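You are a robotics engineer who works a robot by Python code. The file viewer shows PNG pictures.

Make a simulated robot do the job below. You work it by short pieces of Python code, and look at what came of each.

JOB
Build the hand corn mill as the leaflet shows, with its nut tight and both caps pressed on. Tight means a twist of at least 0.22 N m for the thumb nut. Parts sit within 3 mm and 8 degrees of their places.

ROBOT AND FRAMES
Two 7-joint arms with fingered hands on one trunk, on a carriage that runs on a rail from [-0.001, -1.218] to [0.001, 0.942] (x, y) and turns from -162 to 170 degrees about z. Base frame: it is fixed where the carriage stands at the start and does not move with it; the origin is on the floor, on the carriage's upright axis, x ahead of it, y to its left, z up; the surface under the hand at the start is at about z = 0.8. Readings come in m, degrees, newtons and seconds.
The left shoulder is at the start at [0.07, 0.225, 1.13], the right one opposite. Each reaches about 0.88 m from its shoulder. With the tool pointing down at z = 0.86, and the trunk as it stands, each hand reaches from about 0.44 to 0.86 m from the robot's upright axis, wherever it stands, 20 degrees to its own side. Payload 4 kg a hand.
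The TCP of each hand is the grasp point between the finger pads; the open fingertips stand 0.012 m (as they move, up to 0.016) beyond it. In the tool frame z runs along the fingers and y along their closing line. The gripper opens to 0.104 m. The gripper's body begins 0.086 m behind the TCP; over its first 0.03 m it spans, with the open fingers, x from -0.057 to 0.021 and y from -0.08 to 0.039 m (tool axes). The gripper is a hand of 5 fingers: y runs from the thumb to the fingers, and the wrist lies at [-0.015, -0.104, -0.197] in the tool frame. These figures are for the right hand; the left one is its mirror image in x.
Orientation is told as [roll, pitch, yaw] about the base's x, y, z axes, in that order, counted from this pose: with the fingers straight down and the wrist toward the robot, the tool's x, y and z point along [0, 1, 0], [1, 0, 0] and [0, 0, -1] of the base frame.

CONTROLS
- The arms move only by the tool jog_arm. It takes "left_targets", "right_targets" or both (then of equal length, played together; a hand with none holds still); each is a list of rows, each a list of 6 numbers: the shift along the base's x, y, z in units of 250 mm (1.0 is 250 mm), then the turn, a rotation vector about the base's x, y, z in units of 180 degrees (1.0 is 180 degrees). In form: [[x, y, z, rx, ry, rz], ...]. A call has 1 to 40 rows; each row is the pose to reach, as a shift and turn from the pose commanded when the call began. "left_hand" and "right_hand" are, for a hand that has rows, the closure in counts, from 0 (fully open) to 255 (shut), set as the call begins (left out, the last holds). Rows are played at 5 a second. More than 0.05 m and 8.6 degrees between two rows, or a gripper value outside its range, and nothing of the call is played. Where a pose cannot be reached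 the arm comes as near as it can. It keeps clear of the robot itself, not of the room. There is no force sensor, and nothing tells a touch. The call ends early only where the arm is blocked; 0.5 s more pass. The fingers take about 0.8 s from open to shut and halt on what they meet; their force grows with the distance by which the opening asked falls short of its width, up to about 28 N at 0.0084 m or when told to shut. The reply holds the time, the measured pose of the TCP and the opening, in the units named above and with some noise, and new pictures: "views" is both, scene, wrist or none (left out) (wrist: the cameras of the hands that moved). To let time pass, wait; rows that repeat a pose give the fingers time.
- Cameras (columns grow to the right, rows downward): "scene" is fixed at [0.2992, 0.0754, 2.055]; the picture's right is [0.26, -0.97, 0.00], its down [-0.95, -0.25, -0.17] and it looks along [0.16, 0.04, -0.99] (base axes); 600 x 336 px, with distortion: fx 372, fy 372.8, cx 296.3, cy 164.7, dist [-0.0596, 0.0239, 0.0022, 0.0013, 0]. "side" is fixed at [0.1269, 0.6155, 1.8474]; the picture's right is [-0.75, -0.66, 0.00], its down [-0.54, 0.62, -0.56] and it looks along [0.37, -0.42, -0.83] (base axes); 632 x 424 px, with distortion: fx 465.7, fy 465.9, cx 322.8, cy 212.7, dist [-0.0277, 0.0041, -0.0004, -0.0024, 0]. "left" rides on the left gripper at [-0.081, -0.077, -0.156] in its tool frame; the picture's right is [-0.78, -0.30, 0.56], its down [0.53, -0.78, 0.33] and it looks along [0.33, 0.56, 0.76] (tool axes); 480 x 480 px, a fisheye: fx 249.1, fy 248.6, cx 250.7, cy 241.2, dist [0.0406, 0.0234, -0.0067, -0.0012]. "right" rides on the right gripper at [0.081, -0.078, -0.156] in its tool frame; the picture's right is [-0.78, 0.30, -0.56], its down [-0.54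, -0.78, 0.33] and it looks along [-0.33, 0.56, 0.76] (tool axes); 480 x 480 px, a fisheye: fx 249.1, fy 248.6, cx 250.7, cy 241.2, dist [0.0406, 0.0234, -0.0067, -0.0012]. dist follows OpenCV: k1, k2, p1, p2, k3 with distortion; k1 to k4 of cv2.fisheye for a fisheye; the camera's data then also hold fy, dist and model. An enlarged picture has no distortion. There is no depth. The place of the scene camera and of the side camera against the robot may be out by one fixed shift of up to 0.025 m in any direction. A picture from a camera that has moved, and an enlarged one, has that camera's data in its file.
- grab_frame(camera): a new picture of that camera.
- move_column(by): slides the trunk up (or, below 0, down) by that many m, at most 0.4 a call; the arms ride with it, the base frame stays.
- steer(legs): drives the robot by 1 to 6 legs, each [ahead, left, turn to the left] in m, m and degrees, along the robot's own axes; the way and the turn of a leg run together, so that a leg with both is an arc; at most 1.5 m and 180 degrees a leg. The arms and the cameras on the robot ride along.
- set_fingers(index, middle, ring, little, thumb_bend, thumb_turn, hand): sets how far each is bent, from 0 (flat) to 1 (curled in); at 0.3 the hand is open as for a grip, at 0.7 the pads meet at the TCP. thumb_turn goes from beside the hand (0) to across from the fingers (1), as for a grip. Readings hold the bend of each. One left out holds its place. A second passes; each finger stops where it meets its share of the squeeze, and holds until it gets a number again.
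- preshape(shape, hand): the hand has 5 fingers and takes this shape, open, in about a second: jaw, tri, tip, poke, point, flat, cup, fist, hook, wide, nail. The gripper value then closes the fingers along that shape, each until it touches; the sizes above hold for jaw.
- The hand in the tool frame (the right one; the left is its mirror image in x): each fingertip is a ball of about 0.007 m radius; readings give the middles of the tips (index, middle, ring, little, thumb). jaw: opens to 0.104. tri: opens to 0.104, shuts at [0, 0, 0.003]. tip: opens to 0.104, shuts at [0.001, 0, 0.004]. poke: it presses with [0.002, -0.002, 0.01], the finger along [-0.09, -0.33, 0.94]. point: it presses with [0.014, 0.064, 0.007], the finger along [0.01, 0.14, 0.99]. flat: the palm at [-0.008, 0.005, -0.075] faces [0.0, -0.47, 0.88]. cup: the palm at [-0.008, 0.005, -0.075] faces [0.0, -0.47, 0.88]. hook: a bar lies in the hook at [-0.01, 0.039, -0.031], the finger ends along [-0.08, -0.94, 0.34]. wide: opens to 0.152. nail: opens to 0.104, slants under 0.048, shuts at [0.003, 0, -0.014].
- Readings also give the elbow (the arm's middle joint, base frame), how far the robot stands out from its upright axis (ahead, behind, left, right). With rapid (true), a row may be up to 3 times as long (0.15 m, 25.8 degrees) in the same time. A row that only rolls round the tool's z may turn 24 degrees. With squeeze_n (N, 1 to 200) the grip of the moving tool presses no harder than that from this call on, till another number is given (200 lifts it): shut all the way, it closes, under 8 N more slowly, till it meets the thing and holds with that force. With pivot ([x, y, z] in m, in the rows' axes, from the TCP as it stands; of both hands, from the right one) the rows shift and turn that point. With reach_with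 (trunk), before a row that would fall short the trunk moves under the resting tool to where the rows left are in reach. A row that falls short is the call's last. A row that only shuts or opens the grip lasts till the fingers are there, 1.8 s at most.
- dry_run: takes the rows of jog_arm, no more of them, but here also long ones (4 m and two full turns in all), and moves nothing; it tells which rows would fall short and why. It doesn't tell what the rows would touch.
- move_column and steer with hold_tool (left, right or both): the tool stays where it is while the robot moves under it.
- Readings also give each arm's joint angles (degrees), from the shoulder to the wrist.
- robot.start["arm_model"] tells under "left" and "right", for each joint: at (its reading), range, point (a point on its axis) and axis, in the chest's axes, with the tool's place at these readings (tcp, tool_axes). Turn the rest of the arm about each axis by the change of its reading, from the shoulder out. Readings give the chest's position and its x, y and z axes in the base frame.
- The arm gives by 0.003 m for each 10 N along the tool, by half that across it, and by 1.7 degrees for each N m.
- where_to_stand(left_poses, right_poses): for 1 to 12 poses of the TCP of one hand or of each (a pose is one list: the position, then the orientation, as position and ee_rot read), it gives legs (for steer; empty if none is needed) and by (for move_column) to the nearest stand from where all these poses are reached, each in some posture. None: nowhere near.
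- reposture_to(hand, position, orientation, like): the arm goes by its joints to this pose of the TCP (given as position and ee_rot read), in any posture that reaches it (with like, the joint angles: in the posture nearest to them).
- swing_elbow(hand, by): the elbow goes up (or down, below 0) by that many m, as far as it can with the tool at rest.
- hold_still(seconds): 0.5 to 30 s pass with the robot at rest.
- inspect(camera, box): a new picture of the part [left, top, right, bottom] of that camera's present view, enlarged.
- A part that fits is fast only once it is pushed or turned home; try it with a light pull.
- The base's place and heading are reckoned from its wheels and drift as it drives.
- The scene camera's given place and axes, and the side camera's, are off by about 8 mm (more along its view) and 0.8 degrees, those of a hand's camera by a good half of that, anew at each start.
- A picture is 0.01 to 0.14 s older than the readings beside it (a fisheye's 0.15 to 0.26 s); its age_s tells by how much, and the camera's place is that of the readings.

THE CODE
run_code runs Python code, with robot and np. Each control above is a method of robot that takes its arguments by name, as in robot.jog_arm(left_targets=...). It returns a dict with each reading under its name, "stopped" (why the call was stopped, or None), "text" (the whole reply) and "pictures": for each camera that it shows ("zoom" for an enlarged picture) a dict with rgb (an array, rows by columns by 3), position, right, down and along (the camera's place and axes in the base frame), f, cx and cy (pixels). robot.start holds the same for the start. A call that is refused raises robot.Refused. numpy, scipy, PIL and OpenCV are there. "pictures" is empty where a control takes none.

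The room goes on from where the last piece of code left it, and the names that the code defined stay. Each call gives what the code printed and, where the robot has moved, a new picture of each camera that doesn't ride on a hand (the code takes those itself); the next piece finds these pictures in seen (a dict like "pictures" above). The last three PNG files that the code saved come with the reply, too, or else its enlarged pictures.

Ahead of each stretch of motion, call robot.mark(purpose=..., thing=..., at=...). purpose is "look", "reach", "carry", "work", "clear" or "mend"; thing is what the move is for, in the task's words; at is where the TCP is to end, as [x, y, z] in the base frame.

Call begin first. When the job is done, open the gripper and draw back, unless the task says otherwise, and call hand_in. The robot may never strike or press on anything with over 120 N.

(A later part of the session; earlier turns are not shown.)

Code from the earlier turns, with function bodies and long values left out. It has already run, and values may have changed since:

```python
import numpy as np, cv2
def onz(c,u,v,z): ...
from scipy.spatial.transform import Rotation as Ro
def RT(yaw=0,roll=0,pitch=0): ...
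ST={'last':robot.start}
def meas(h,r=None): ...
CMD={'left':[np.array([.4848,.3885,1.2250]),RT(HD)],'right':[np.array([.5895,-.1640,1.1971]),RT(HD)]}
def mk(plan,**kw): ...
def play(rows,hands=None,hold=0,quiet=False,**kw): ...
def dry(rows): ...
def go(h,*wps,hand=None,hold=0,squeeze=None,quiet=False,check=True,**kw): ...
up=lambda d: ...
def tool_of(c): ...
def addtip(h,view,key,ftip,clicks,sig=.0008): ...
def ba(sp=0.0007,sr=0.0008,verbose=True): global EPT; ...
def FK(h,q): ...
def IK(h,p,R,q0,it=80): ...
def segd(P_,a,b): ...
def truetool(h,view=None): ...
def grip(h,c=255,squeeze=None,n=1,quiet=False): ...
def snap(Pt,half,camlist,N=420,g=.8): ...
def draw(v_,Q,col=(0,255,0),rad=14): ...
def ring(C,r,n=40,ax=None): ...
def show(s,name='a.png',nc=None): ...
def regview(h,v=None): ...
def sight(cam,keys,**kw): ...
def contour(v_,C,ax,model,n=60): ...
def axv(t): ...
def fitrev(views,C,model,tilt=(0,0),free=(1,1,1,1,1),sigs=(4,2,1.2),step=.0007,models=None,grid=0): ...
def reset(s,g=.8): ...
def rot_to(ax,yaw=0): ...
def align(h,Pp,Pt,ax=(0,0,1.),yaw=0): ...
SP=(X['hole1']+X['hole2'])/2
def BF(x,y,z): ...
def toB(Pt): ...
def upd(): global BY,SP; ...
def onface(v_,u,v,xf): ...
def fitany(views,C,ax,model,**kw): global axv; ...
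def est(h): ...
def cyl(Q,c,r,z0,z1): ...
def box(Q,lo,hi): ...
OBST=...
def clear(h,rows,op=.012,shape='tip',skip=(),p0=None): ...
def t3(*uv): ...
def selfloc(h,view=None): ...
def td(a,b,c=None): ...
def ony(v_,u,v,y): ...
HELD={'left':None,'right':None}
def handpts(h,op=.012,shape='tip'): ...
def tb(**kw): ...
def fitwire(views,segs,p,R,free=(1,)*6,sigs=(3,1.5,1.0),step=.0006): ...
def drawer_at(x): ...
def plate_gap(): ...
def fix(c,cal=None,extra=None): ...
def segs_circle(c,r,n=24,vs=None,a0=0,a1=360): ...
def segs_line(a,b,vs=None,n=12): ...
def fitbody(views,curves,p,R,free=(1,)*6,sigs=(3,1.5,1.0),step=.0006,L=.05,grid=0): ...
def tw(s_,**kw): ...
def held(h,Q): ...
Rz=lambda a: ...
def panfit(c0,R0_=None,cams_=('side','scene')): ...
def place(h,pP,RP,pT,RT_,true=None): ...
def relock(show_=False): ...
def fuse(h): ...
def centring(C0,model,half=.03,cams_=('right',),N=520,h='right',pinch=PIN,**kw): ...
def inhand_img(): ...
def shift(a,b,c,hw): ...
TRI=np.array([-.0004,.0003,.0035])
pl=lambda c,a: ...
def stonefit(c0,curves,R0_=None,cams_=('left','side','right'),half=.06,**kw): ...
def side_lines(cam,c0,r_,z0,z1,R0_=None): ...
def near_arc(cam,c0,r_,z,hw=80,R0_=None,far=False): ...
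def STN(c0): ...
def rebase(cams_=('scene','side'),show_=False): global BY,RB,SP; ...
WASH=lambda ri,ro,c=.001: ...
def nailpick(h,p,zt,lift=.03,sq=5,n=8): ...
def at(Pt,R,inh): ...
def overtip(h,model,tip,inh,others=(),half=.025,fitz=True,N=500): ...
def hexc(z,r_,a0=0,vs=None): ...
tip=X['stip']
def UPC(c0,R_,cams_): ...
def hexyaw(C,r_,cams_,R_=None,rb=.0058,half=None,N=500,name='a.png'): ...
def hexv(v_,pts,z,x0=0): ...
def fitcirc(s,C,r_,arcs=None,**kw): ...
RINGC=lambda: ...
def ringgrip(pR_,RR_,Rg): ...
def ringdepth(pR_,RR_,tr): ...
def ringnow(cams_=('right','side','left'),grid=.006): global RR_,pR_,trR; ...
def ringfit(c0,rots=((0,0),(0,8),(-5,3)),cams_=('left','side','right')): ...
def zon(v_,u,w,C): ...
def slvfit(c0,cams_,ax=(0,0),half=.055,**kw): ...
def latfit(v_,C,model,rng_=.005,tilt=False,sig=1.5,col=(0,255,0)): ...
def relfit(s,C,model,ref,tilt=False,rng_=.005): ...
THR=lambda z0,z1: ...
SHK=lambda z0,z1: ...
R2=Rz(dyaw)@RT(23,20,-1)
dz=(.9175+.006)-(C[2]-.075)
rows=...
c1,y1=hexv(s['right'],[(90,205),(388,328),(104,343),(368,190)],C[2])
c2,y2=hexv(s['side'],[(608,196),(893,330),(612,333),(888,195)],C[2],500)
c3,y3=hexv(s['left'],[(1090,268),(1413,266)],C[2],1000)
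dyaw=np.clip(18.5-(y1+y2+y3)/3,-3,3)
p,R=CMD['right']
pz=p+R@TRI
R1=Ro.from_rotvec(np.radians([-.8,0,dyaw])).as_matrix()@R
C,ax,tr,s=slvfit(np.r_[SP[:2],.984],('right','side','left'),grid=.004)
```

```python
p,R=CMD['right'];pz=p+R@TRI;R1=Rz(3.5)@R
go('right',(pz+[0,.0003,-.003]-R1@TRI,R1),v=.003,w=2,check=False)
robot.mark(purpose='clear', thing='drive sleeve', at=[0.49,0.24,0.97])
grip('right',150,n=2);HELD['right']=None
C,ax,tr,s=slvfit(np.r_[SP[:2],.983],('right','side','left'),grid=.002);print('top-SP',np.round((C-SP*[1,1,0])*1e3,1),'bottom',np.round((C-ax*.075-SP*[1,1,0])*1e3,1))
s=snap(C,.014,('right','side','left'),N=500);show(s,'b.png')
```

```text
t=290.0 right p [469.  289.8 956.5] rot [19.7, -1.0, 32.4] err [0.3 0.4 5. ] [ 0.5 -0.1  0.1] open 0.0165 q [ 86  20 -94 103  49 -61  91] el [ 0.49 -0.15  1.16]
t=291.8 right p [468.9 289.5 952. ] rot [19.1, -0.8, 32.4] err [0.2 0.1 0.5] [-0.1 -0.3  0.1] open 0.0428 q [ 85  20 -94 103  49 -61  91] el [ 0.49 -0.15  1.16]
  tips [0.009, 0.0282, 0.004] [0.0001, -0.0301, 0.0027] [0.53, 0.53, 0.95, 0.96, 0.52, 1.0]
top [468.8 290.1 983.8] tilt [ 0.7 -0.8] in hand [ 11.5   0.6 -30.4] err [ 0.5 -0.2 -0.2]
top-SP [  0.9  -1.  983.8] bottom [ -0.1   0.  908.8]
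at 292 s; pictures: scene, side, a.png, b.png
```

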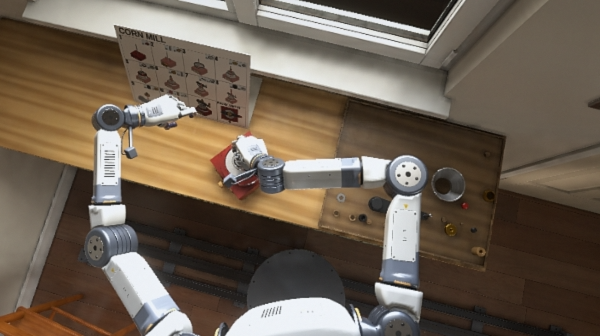

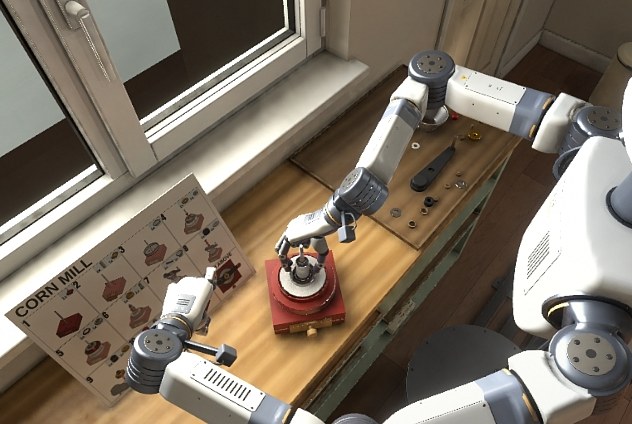

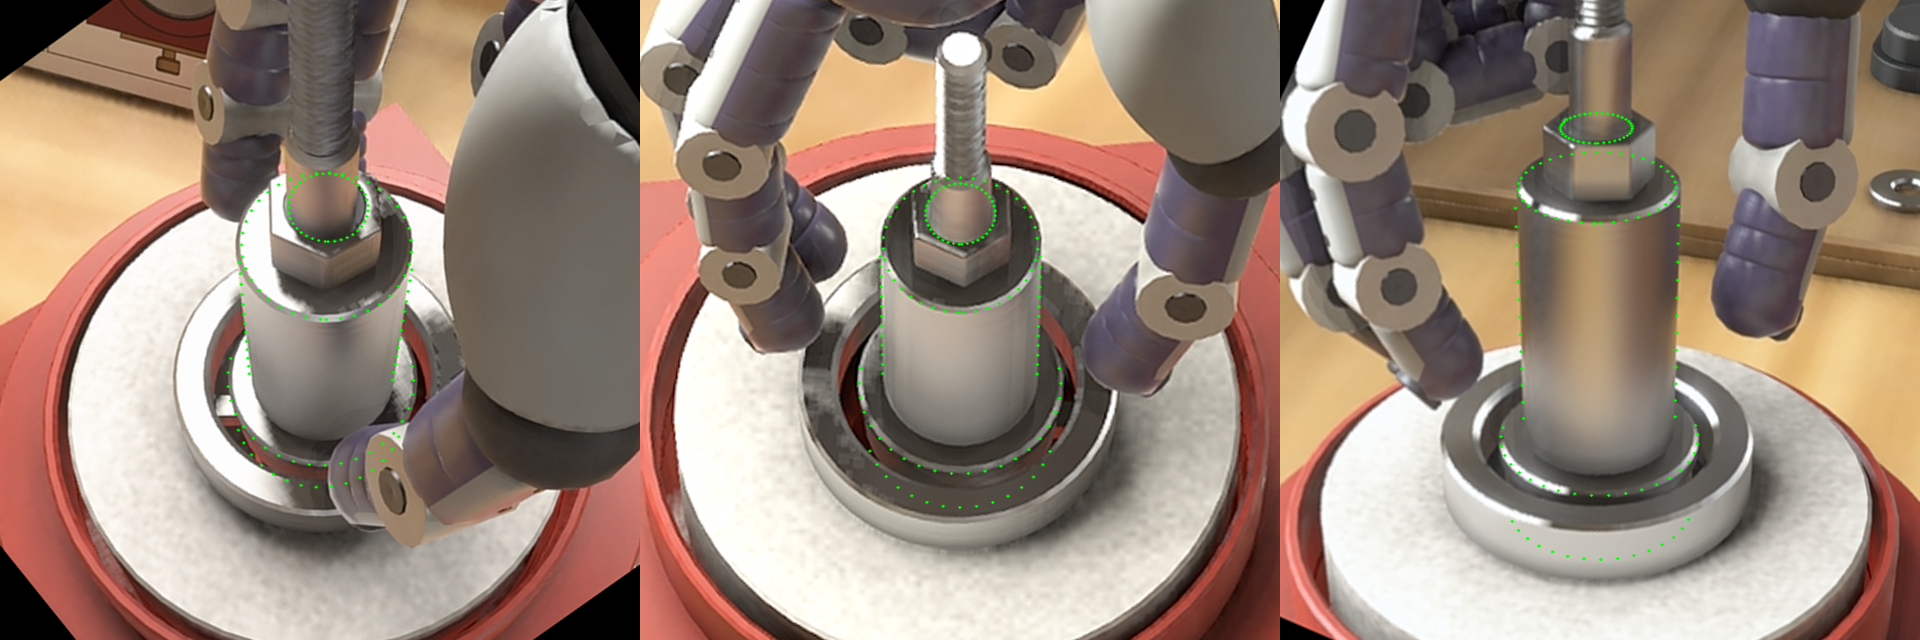

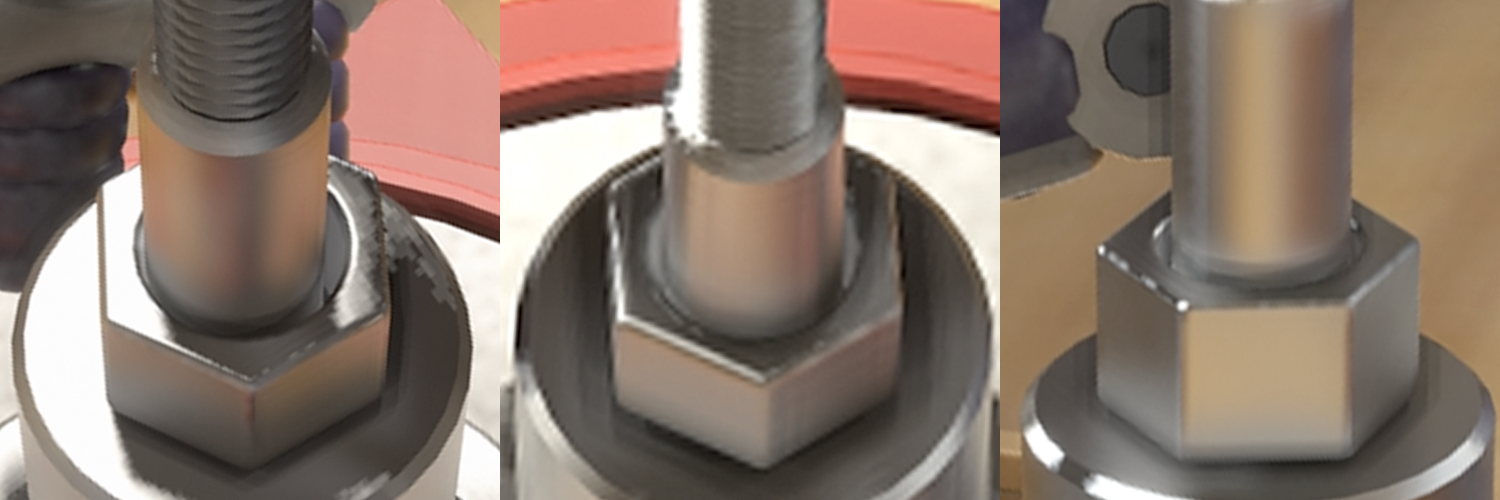

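```python
hexv(s['right'],[(98,188),(388,314),(104,322),(377,176)],C[2]);hexv(s['side'],[(609,181),(901,310),(616,320),(893,174)],C[2],500);hexv(s['left'],[(1097,249),(1418,239)],C[2],1000)
SLT=.9838
OBST['sleeve']=lambda Q:np.minimum(cyl(Q,SP,.0135,.86,SLT-.0105),cyl(Q,SP,.0092,.86,SLT))
r=ST['last'];print(r['left_opening'],r['left_fingertips'],r['left_bend'])
pl,Rl=meas('left');s=snap(pl+Rl@np.array([0,0,-.025]),.06,('left','side','scene'),N=640);show(s)
```

```text
centre [468.7 290.5 983.8] r 9.07 yaw world 19.4 yaw to base -2.4
centre [468.8 289.7 983.8] r 9.1 yaw world 18.5 yaw to base -3.2
centre [468.6 289.3 983.8] r 9.03 yaw world 20.6 yaw to base -1.2
0.0483 [[-0.002, 0.0314, -0.0134], [0.0089, -0.0038, -0.047], [0.0245, -0.0079, -0.0545], [0.0369, -0.0078, -0.0625], [-0.0011, -0.0323, -0.014]] [0.6, 0.93, 0.95, 0.96, 0.38, 1.0]
at 292 s; pictures: a.png
```

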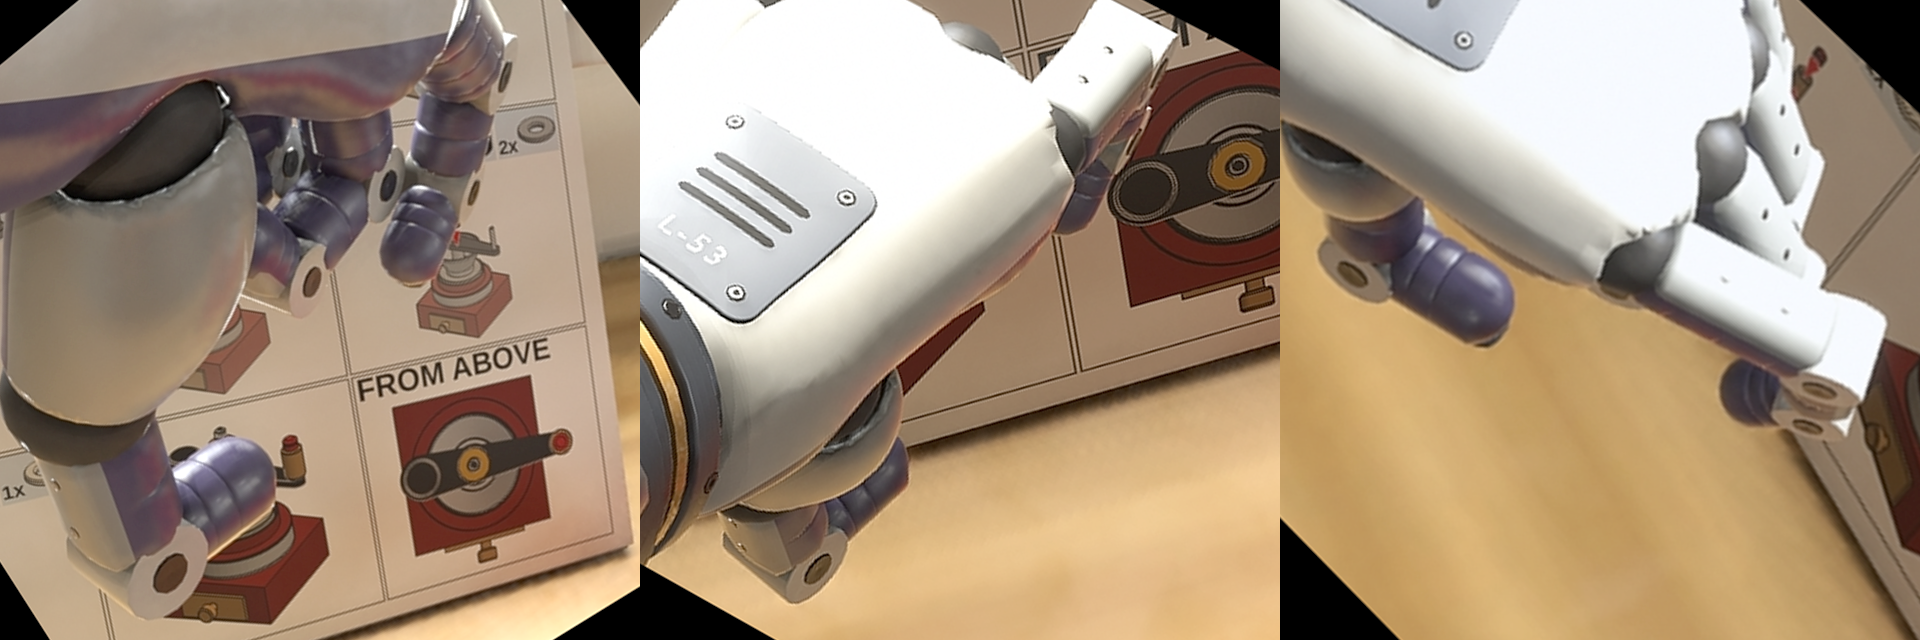

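```python
s=snap(pl+Rl@np.array([0,.005,-.03]),.04,('left',),N=900);v_=s['left']
def ontool(v_,u,w,x,p=None,R=None):
    p=pl if p is None else p;R=Rl if R is None else R
    a=onz(v_,u,w,0.)-v_['position'];o=R.T@(v_['position']-p);a=R.T@a;return o+a*(x-o[0])/a[0]
T=np.array(r['left_fingertips'])
for i in(0,1,4): draw(v_,(pl+T[i]@Rl.T)[None],(255,0,0),rad=40)
for z in np.arange(-.05,.001,.005): draw(v_,pl+np.c_[np.zeros(13),np.arange(-.03,.031,.005),np.full(13,z)]@Rl.T)
draw(v_,pl[None]+0,(0,0,255),rad=50)
show(s)
```

```text
at 292 s; pictures: a.png
```

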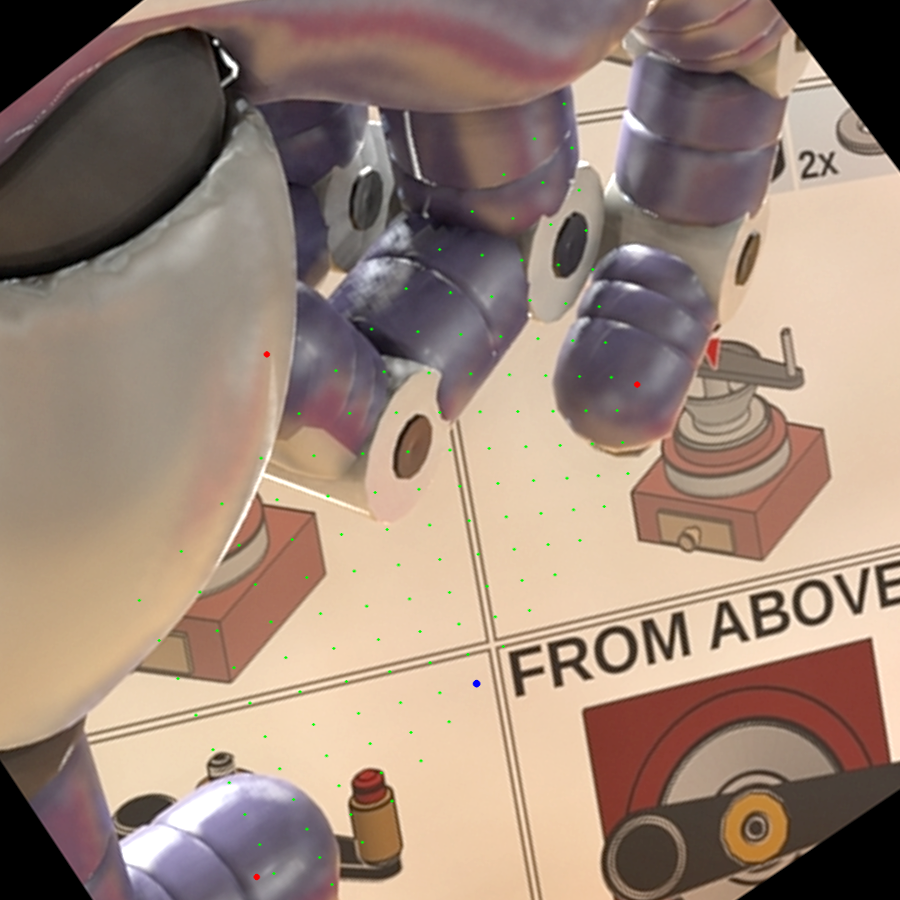

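```python
for nm,(u,w) in dict(dip=(412,446),dipA=(388,521),dipB=(436,370),dipC=(366,490),dipD=(446,430),pip=(569,245),pipA=(546,322),pipB=(587,160)).items():
    print(nm,[np.round(ontool(v_,u,w,x)*1e3,1) for x in(-.001,.001)])
print('index dip',np.round(ontool(v_,748,258,-.012)*1e3,1))
```

```text
dip [array([ -1. ,  -0.3, -36.4]), array([  1. ,   1.7, -33.5])]
dipA [array([ -1. ,  -5.5, -32.1]), array([  1. ,  -3.7, -29.1])]
dipB [array([ -1. ,   4.9, -40.8]), array([  1.,   7., -38.])]
dipC [array([ -1. ,  -6.7, -37.6]), array([  1. ,  -5. , -34.7])]
dipD [array([ -1. ,   4.2, -33.9]), array([  1. ,   6.2, -30.9])]
pip [array([ -1. ,  25.9, -37. ]), array([  1. ,  28.4, -34.1])]
pipA [array([ -1. ,  20.5, -32.1]), array([  1. ,  22.9, -29.1])]
pipB [array([ -1. ,  30.6, -43.3]), array([  1. ,  33.3, -40.6])]
index dip [-12.   38.5 -28.4]
at 292 s; pictures: none, as the robot has not moved
```

```python
CC=np.array([.5727,-.5251,.807]);Rg=RT(-20,8);NL=np.array([.0035,-.001,-.0142])
pg=CC+up(.007)-Rg@NL;print(pg,np.round(IK('right',pg,Rg,np.array([83,97,-104,77,75,-31,64.]))[0]))
p,R=CMD['right'];xs=-R[:,0]*[1,1,0];xs/=np.linalg.norm(xs)
wps=[(p+xs*.045+up(.005),None),((.53,.1,.98),RT(20,17)),((.56,-.38,.95),RT(-14,10)),(pg+up(.085),Rg),(pg+up(.06),Rg)]
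rows=mk({'right':wps},vend=.008);assert dry(rows)
m=clear('right',rows,.045,'tri')
robot.mark(purpose='reach', thing='brass collar', at=pg.tolist())
if m>.002:
    play(rows)
    r=robot.preshape(shape='nail',hand='right');ST['last']=r
    go('right',(pg+up(.027),Rg),hand=137,v=.008,hold=2,check=False);print(ST['last']['right_fingertips'])
    COL=[('c',.014,0),('c',.0165,0),('c',.02,-.0071,[(180,110)]),('c',.02,-.0157,[(180,60)])]
    d=centring(CC+up(.0157),COL,.04,('right','side'),N=700,pinch=NL)
```

```text
[ 0.5731 -0.5268  0.7995] [ 48. 100. -99.  85.  47.  -6.  80.]
clear mm: {'spindle': (7, 0.0, [7, 11, -91]), 'stone': (15, 0.0, [-11, 28, 4]), 'ring': (28, 0.0, [-11, 28, 4]), 'p_collar': (25, 26.0, [-11, 28, 4]), 'sleeve': (6, 0.0, [0, -28, 3])} rows 26
t=297.5 right p [ 573.1 -526.8  855.9] rot [8.2, -0.1, -20.0] err [-0.   0.  -3.6] [ 0.2 -0.2  0. ] open 0.0428 q [  74  110 -105   92   78  -23   38] el [ 0.18 -0.52  1.21]
t=300.4 right p [ 572.8 -527.8  825.4] rot [8.2, -0.1, -20.0] err [-0.3 -1.  -1.1] [ 0.2 -0.2  0. ] open 0.0473 q [  73  107 -110   90   75  -18   43] el [ 0.2  -0.52  1.2 ]
[[0.0008, 0.029, -0.0137], [-0.0093, -0.0031, -0.048], [-0.0253, -0.007, -0.0564], [-0.0361, -0.0079, -0.0619], [0.0001, -0.0307, -0.012]]
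part-model [-0.1  0.8  0. ] | part from pinch: left 1.3 ahead -0.3 top above pinch -17.6 | err [-0.1 -0.5 -0.7]
at 300 s; pictures: scene, side, a.png
```

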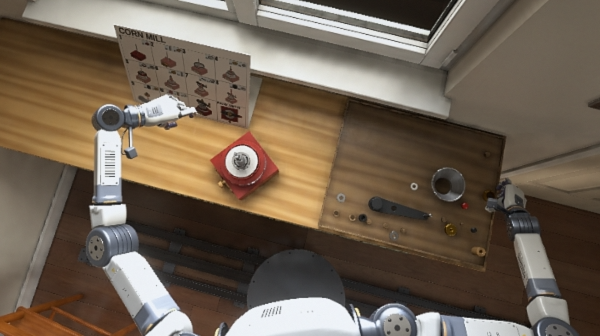

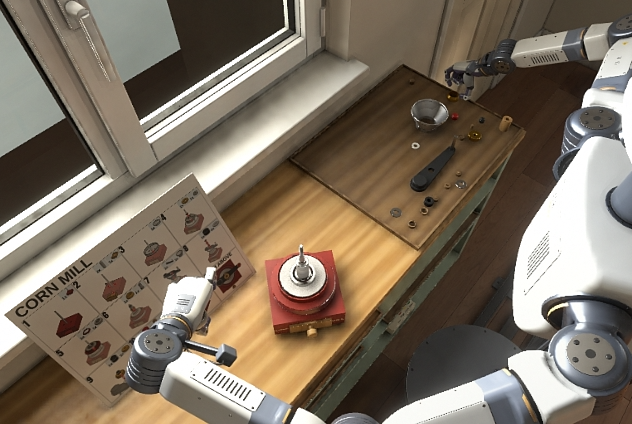

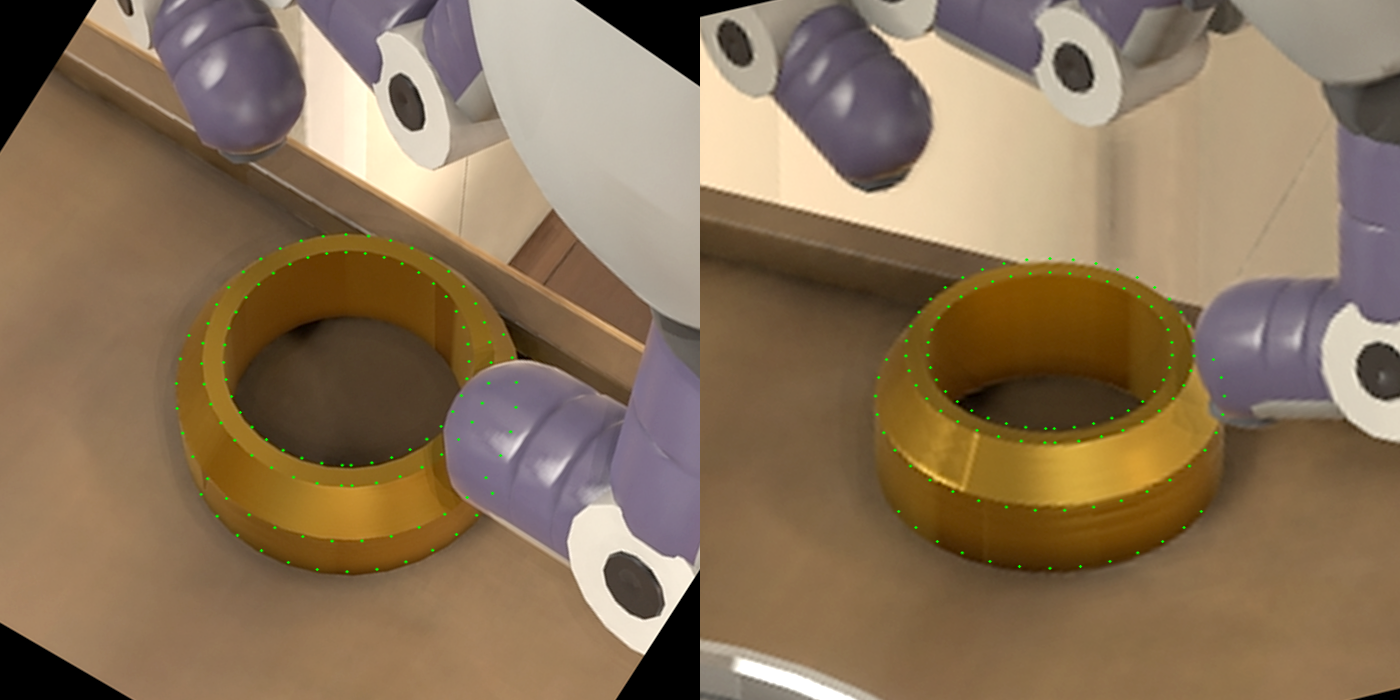

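```python
p,R=CMD['right'];yv=R[:,1]*[1,1,0];yv/=np.linalg.norm(yv);xv=np.cross(up(1.),yv)
pz=p+R@NL;R1=RT(-20,8,1)
go('right',(pz+xv*.0023-yv*.0003+up(-.008)-R1@NL,R1),(pz+xv*.0023-yv*.0003+up(-.0262)-R1@NL,R1),v=.008,blend=.002,check=False)
r=grip('right',255,5,n=6);print(r['right_fingertips'])
s=snap(CC+up(.01),.04,('right','side'),N=700)
for v_ in s.values(): draw(v_,contour(v_,CC+up(.0157)+[0,.0008,0],up(1.),COL,40)[0])
show(s)
```

```text
t=301.5 right p [ 574.3 -524.2  802.4] rot [8.1, 1.0, -19.8] err [0.9 0.3 2.2] [ 0.1 -0.   0.2] open 0.048 q [  72  104 -113   87   73  -15   46] el [ 0.21 -0.51  1.2 ]
t=303.3 right p [ 574.5 -524.3  801.9] rot [8.0, 0.7, -19.8] err [1.1 0.2 1.7] [-0.1 -0.3  0.2] open 0.0346 q [  72  104 -113   87   73  -15   46] el [ 0.21 -0.51  1.2 ]
  tips [0.0021, 0.0227, -0.0136] [0.0009, -0.0264, -0.0149] [0.7, 0.96, 0.98, 0.99, 0.45, 1.0]
[[0.0021, 0.0227, -0.0136], [-0.0085, -0.0034, -0.0519], [-0.025, -0.0065, -0.0601], [-0.0357, -0.0083, -0.066], [0.0009, -0.0264, -0.0149]]
at 303 s; pictures: scene, side, a.png
```

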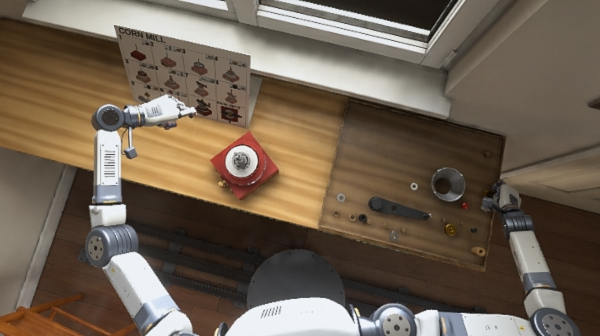

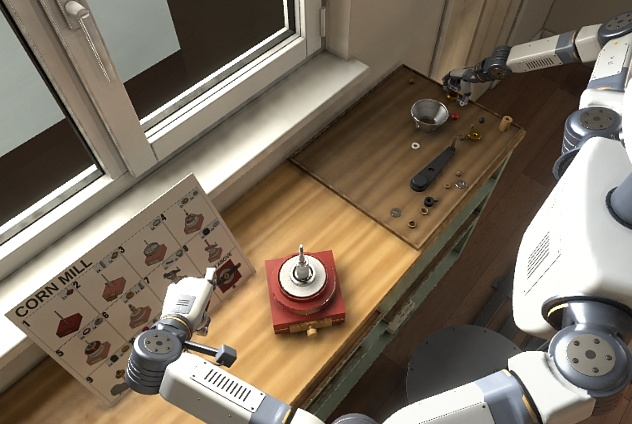

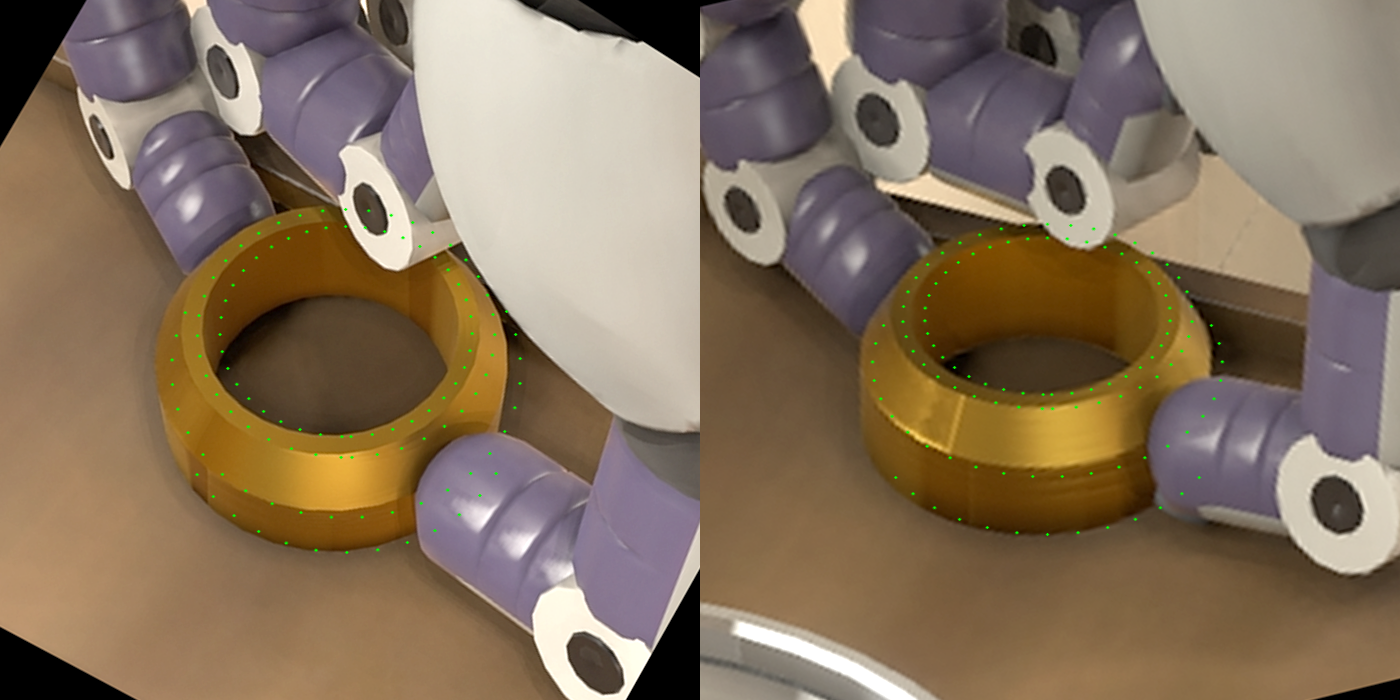

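```python
def colfit(cams_,c0=None,inh=None,**kw):
    e,R=fuse('right');c0=e+R@inh if c0 is None else c0;s=snap(c0+up(-.006),.035,cams_,N=640)
    C,ax=fitrev(s,c0,COL,sigs=(5,2.5,1.2),step=.0004,**kw)
    print('top',np.round(C*1e3,1),'tilt',np.round(np.degrees(ax[:2]),1),'in hand',np.round(R.T@(C-e)*1e3,1),'axis in hand',np.round(np.degrees((R.T@ax)[:2]),1),'err',np.round((e-CMD['right'][0])*1e3,1),'open',ST['last']['right_opening']);show(s);return C,ax,(e,R),s
C,ax,tr,s=colfit(('right','side'),CC+[.001,.001,.0157]);inh=tr[1].T@(C-tr[0])
OBST.pop('p_collar')
robot.mark(purpose='carry', thing='brass collar', at=[0.468,0.291,0.965])
go('right',(CMD['right'][0]+up(.028),None),v=.008,hold=1,check=False)
C,ax,tr,s=colfit(('right','side'),inh=inh);print(ST['last']['right_fingertips'])
```

```text
top [ 573.9 -523.3  823.3] tilt [-0.2  0.3] in hand [  3.7  -1.2 -21.3] axis in hand [ 8.2 -0.9] err [1.2 0.2 1.5] open 0.0346
t=304.8 right p [ 573.6 -523.7  828.4] rot [8.0, 1.1, -20.0] err [0.2 0.8 0.2] [ 0.   0.1 -0. ] open 0.0331 q [  72  107 -108   90   76  -20   41] el [ 0.2  -0.52  1.21]
top [ 573.3 -523.2  848.9] tilt [1.4 1.1] in hand [  3.7  -0.9 -20.4] axis in hand [ 9.5 -0.1] err [ 0.1  0.4 -0.1] open 0.0331
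[[0.0021, 0.0227, -0.0136], [-0.0099, -0.0033, -0.0555], [-0.0251, -0.0055, -0.0633], [-0.0364, -0.0064, -0.0684], [0.002, -0.0271, -0.0154]]
at 305 s; pictures: scene, side, a.png
```

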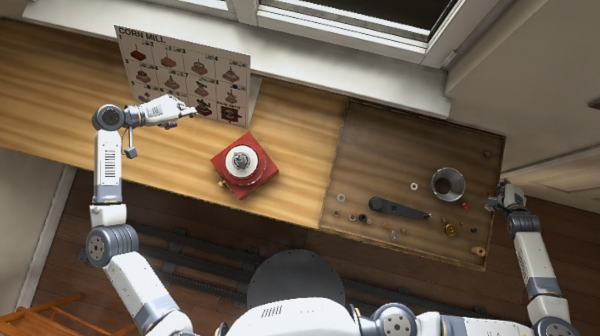

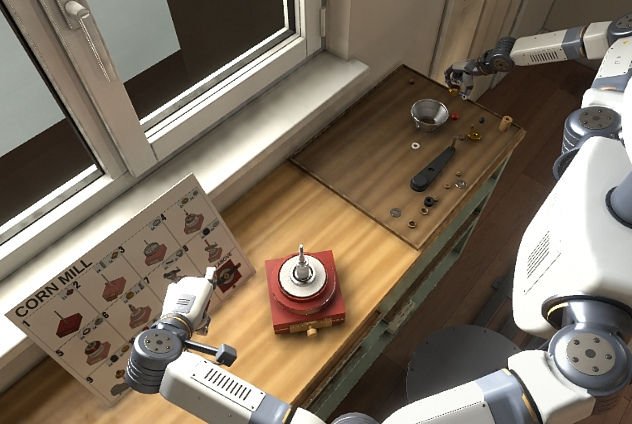

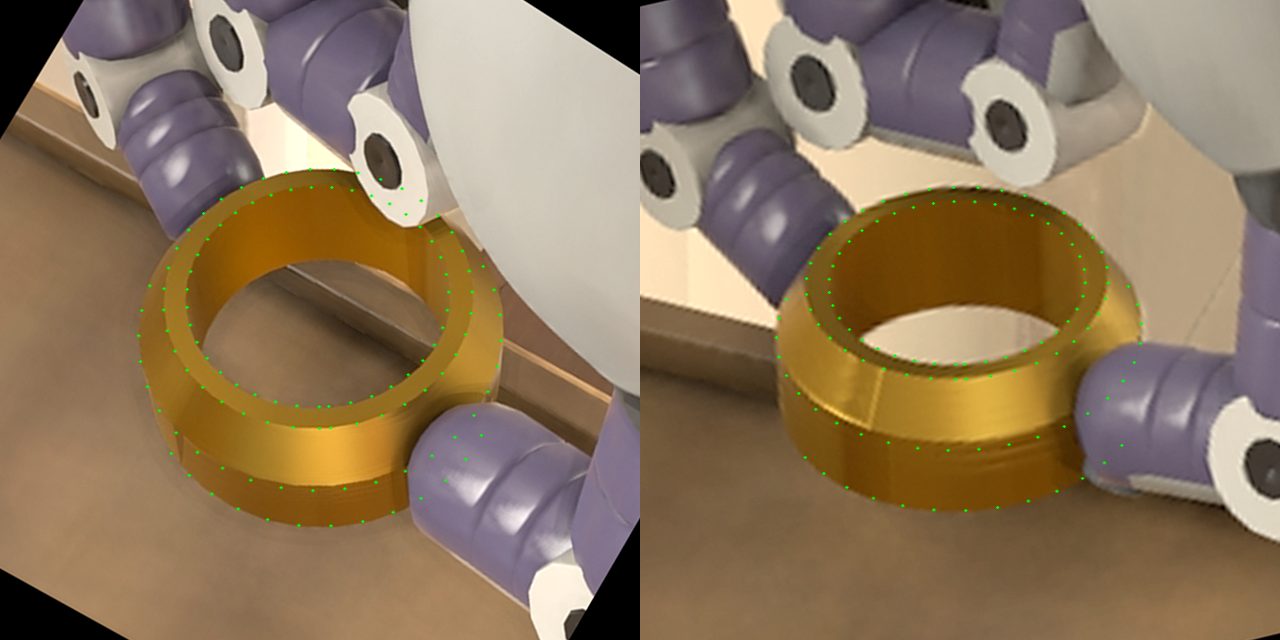

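```python
inh=tr[1].T@(C-tr[0]);t=np.linspace(0,2*np.pi,12);held('right',C+np.c_[.02*np.cos(t),.02*np.sin(t),0*t-.016])
p,R=CMD['right']
rows=mk({'right':[(p+[0,.04,.055],None),((.56,-.28,.885),RT(-5,8,1)),((.55,-.11,.875),RT(8,8,1))]},v=.048,acc=.024);assert dry(rows)
if clear('right',rows,.04,'nail',skip=('trayrim','tray','table'))>.004:
    play(rows,hold=1);C,ax,tr,s=colfit(('right','side'),inh=inh,grid=.002);print(ST['last']['right_fingertips'])
```

```text
clear mm: {'p_hopper': (18, 3.75, [0, 25, -4])} rows 11
t=307.7 right p [ 550.6 -110.3  873.6] rot [8.0, 0.8, 8.0] err [ 0.6 -0.3 -1.4] [ 0.  -0.2 -0. ] open 0.0328 q [ 75  78 -99 127  37 -57  84] el [ 0.35 -0.45  1.16]
top [ 549.6 -108.8  894.2] tilt [-0.   2.1] in hand [  4.2  -0.8 -20.6] axis in hand [10.  -0.6] err [ 0.3 -0.  -1.8] open 0.0328
[[0.0021, 0.0227, -0.0136], [-0.0086, -0.0018, -0.0572], [-0.0249, -0.0056, -0.0641], [-0.0372, -0.0067, -0.0679], [0.0009, -0.0265, -0.0149]]
at 308 s; pictures: scene, side, a.png
```

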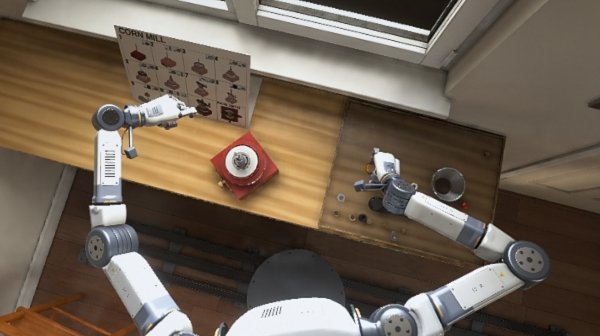

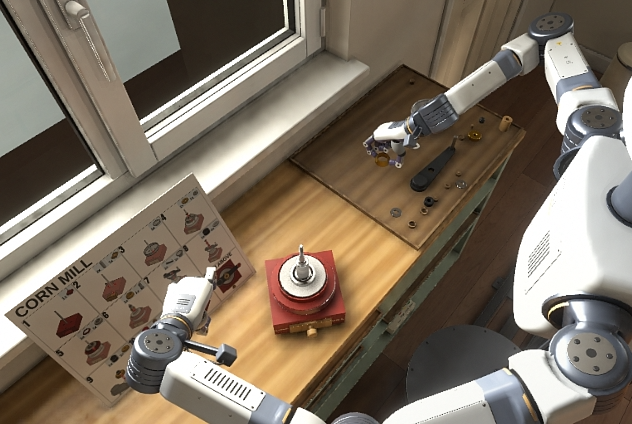

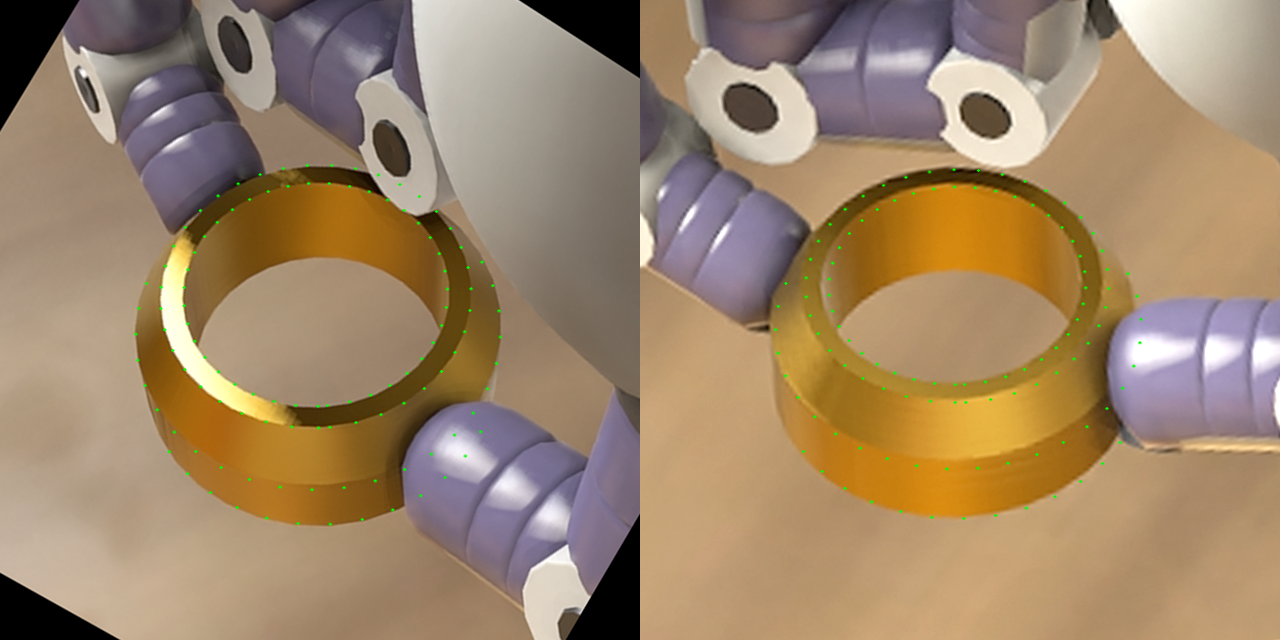

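```python
inh=tr[1].T@(C-tr[0]);RA=RT(22,10,0.6);pA=np.r_[SP[:2],SLT+.004+.0157]-RA@inh+[0,.0008,0]
rows=mk({'right':[((.53,.08,1.03),RT(18,9,.6)),((.49,.23,1.065),RA),(np.r_[pA[:2],1.058],RA),(pA,RA)]},vend=.004,blend=.009);assert dry(rows)
if clear('right',rows,.04,'nail')>-.004:
    play(rows,hold=2);C,ax,tr,s=colfit(('right','side','left'),inh=inh,grid=.002);print('off',(C-ax*.0157-SP*[1,1,0])*1e3)
```

```text
clear mm: {'spindle': (1, 15.5, [-9, 5, -31]), 'sleeve': (7, 18.0, [0, -25, -5])} rows 18
t=311.7 right p [468.2 292.1 981.6] rot [10.0, 0.4, 21.8] err [-0.5  0.6 -0.9] [ 0.1 -0.2 -0.2] open 0.0328 q [ 93  11 -94  99  55 -77  97] el [ 0.48 -0.1   1.2 ]
top [ 467.9  292.8 1001.4] tilt [0.  0.3] in hand [  3.9  -0.2 -20.1] axis in hand [10.2 -0.2] err [-0.6  1.  -1.6] open 0.0328
off [ -0.0506   1.6579 985.6654]
at 312 s; pictures: scene, side, a.png
```

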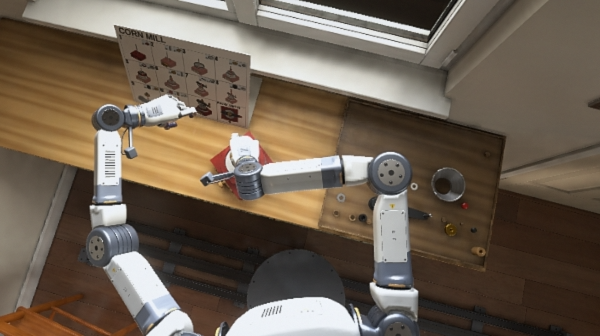

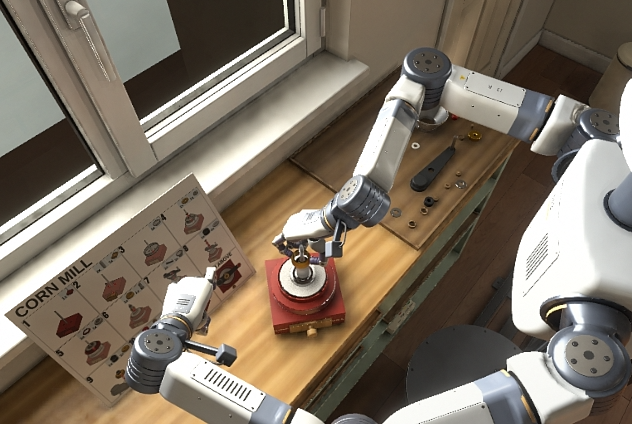

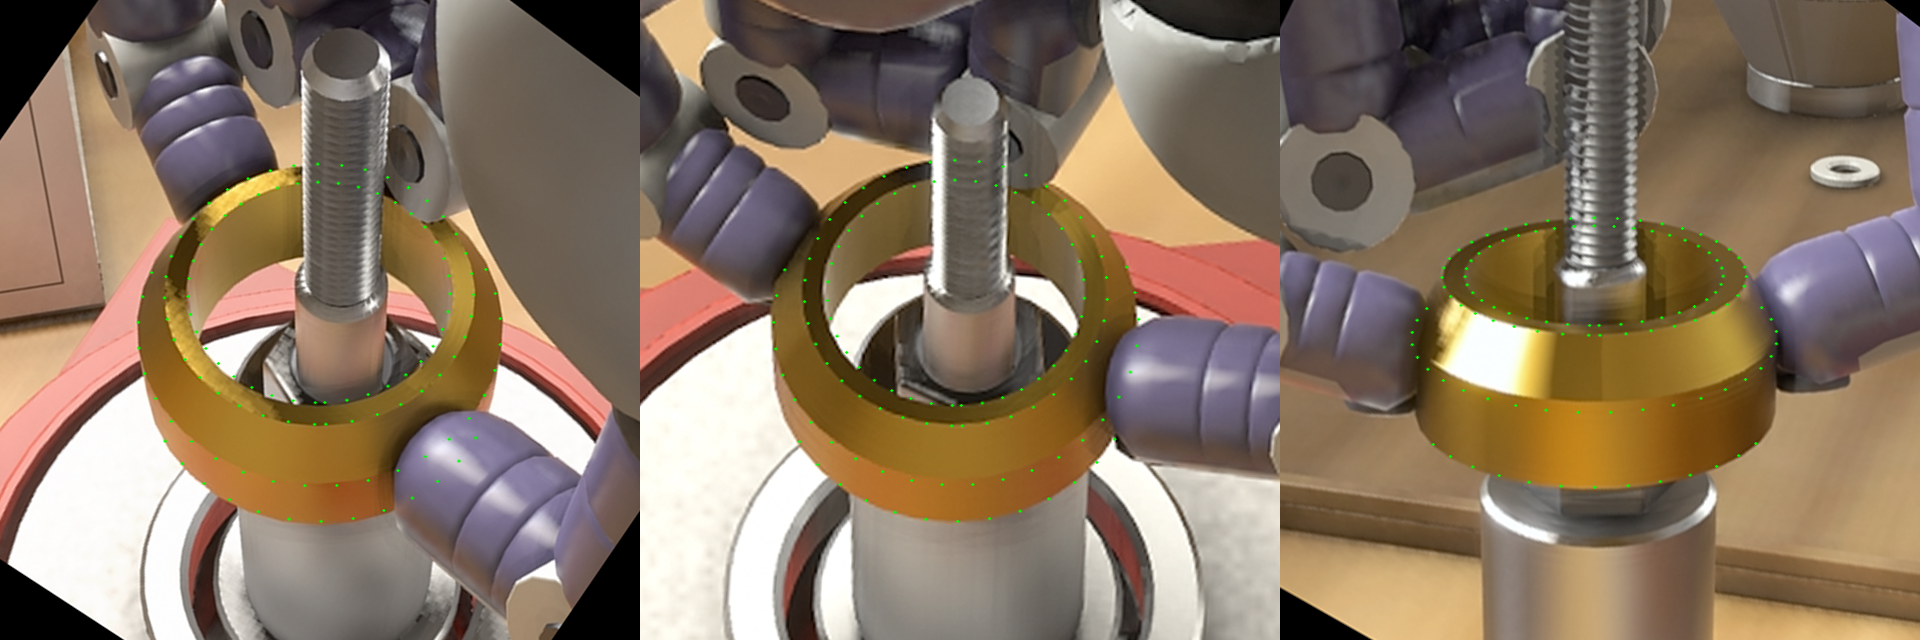

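```python
inh=tr[1].T@(C-tr[0]);p,R=CMD['right']
go('right',(p+[0,-.0017,-.004],None),(p+[0,-.0017,-.0105],None),v=.004,blend=.001,hold=1,check=False)
s=snap(np.r_[SP[:2],.978],.035,('right','side','left'),N=640)
CS=[('s',.02,.001,.008),('c',.02,0,[(180,70)]),('c',.014,.0157)];ref=(np.r_[SP[:2],.97],[('s',.0135,-.035,-.012)])
d,t=relfit(s,np.r_[SP[:2],.9755],CS,{k:ref for k in s},rng_=.003)
```

```text
t=312.7 right p [467.7 290.6 970.2] rot [10.2, 0.4, 21.8] err [-1.   0.8 -1.8] [ 0.3 -0.1 -0.2] open 0.0328 q [ 92  12 -95 100  54 -77  98] el [ 0.48 -0.1   1.19]
right [-0.19 -0.98] part -0.3 ref -3.0 tilt 0.0
side [-0.69 -0.72] part 0.1 ref 0.3 tilt 0.0
left [-0.96 -0.28] part 0.6 ref -0.2 tilt 0.0
offset [ 0.6 -2.1] tilt [0. 0.] res [-0.7  1.3 -0.8]
at 313 s; pictures: scene, side, a.png
```

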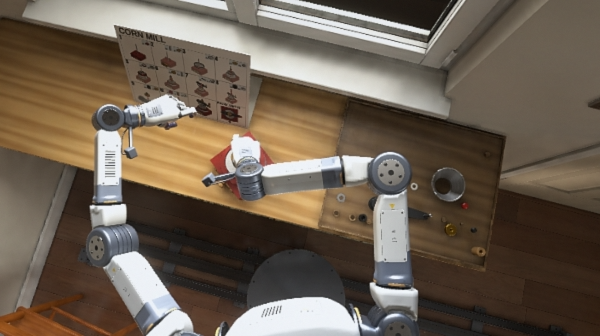

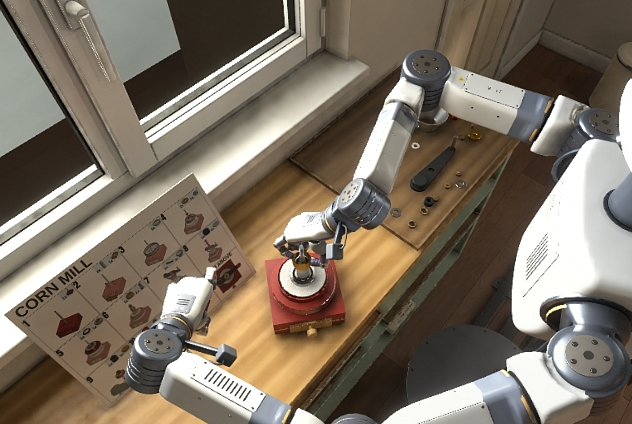

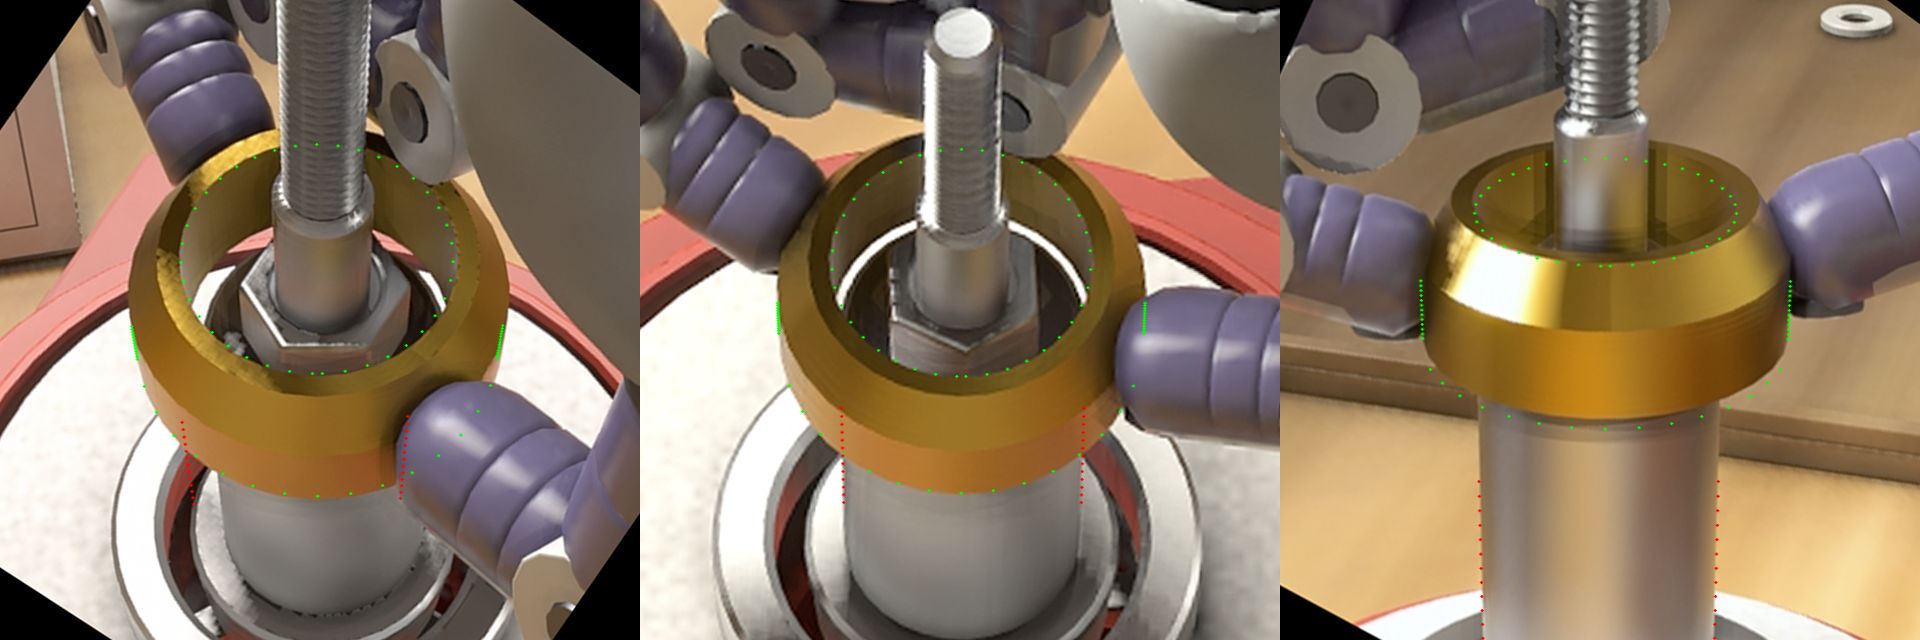

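```python
p,R=CMD['right']
go('right',(p+[.001,-.0007,-.002],None),(p+[.001,-.0007,-.0062],None),v=.002,blend=.001,hold=1,check=False)
C,ax,tr,s=colfit(('right','side','left'),inh=inh,grid=.002);print('off',(C-ax*.0157-SP*[1,1,0])*1e3)
```

```text
t=313.9 right p [470.2 289.9 965.4] rot [10.0, 0.3, 21.9] err [ 0.5  0.8 -0.4] [ 0.1 -0.3 -0.1] open 0.0328 q [ 91  12 -95  99  53 -76  97] el [ 0.48 -0.1   1.19]
top [469.5 290.4 986.6] tilt [ 0.7 -0.5] in hand [  4.2  -0.6 -20.7] axis in hand [9.4 0.1] err [ 0.4  1.  -0.3] open 0.0328
off [  1.3642  -0.5407 970.9444]
at 314 s; pictures: scene, side, a.png
```

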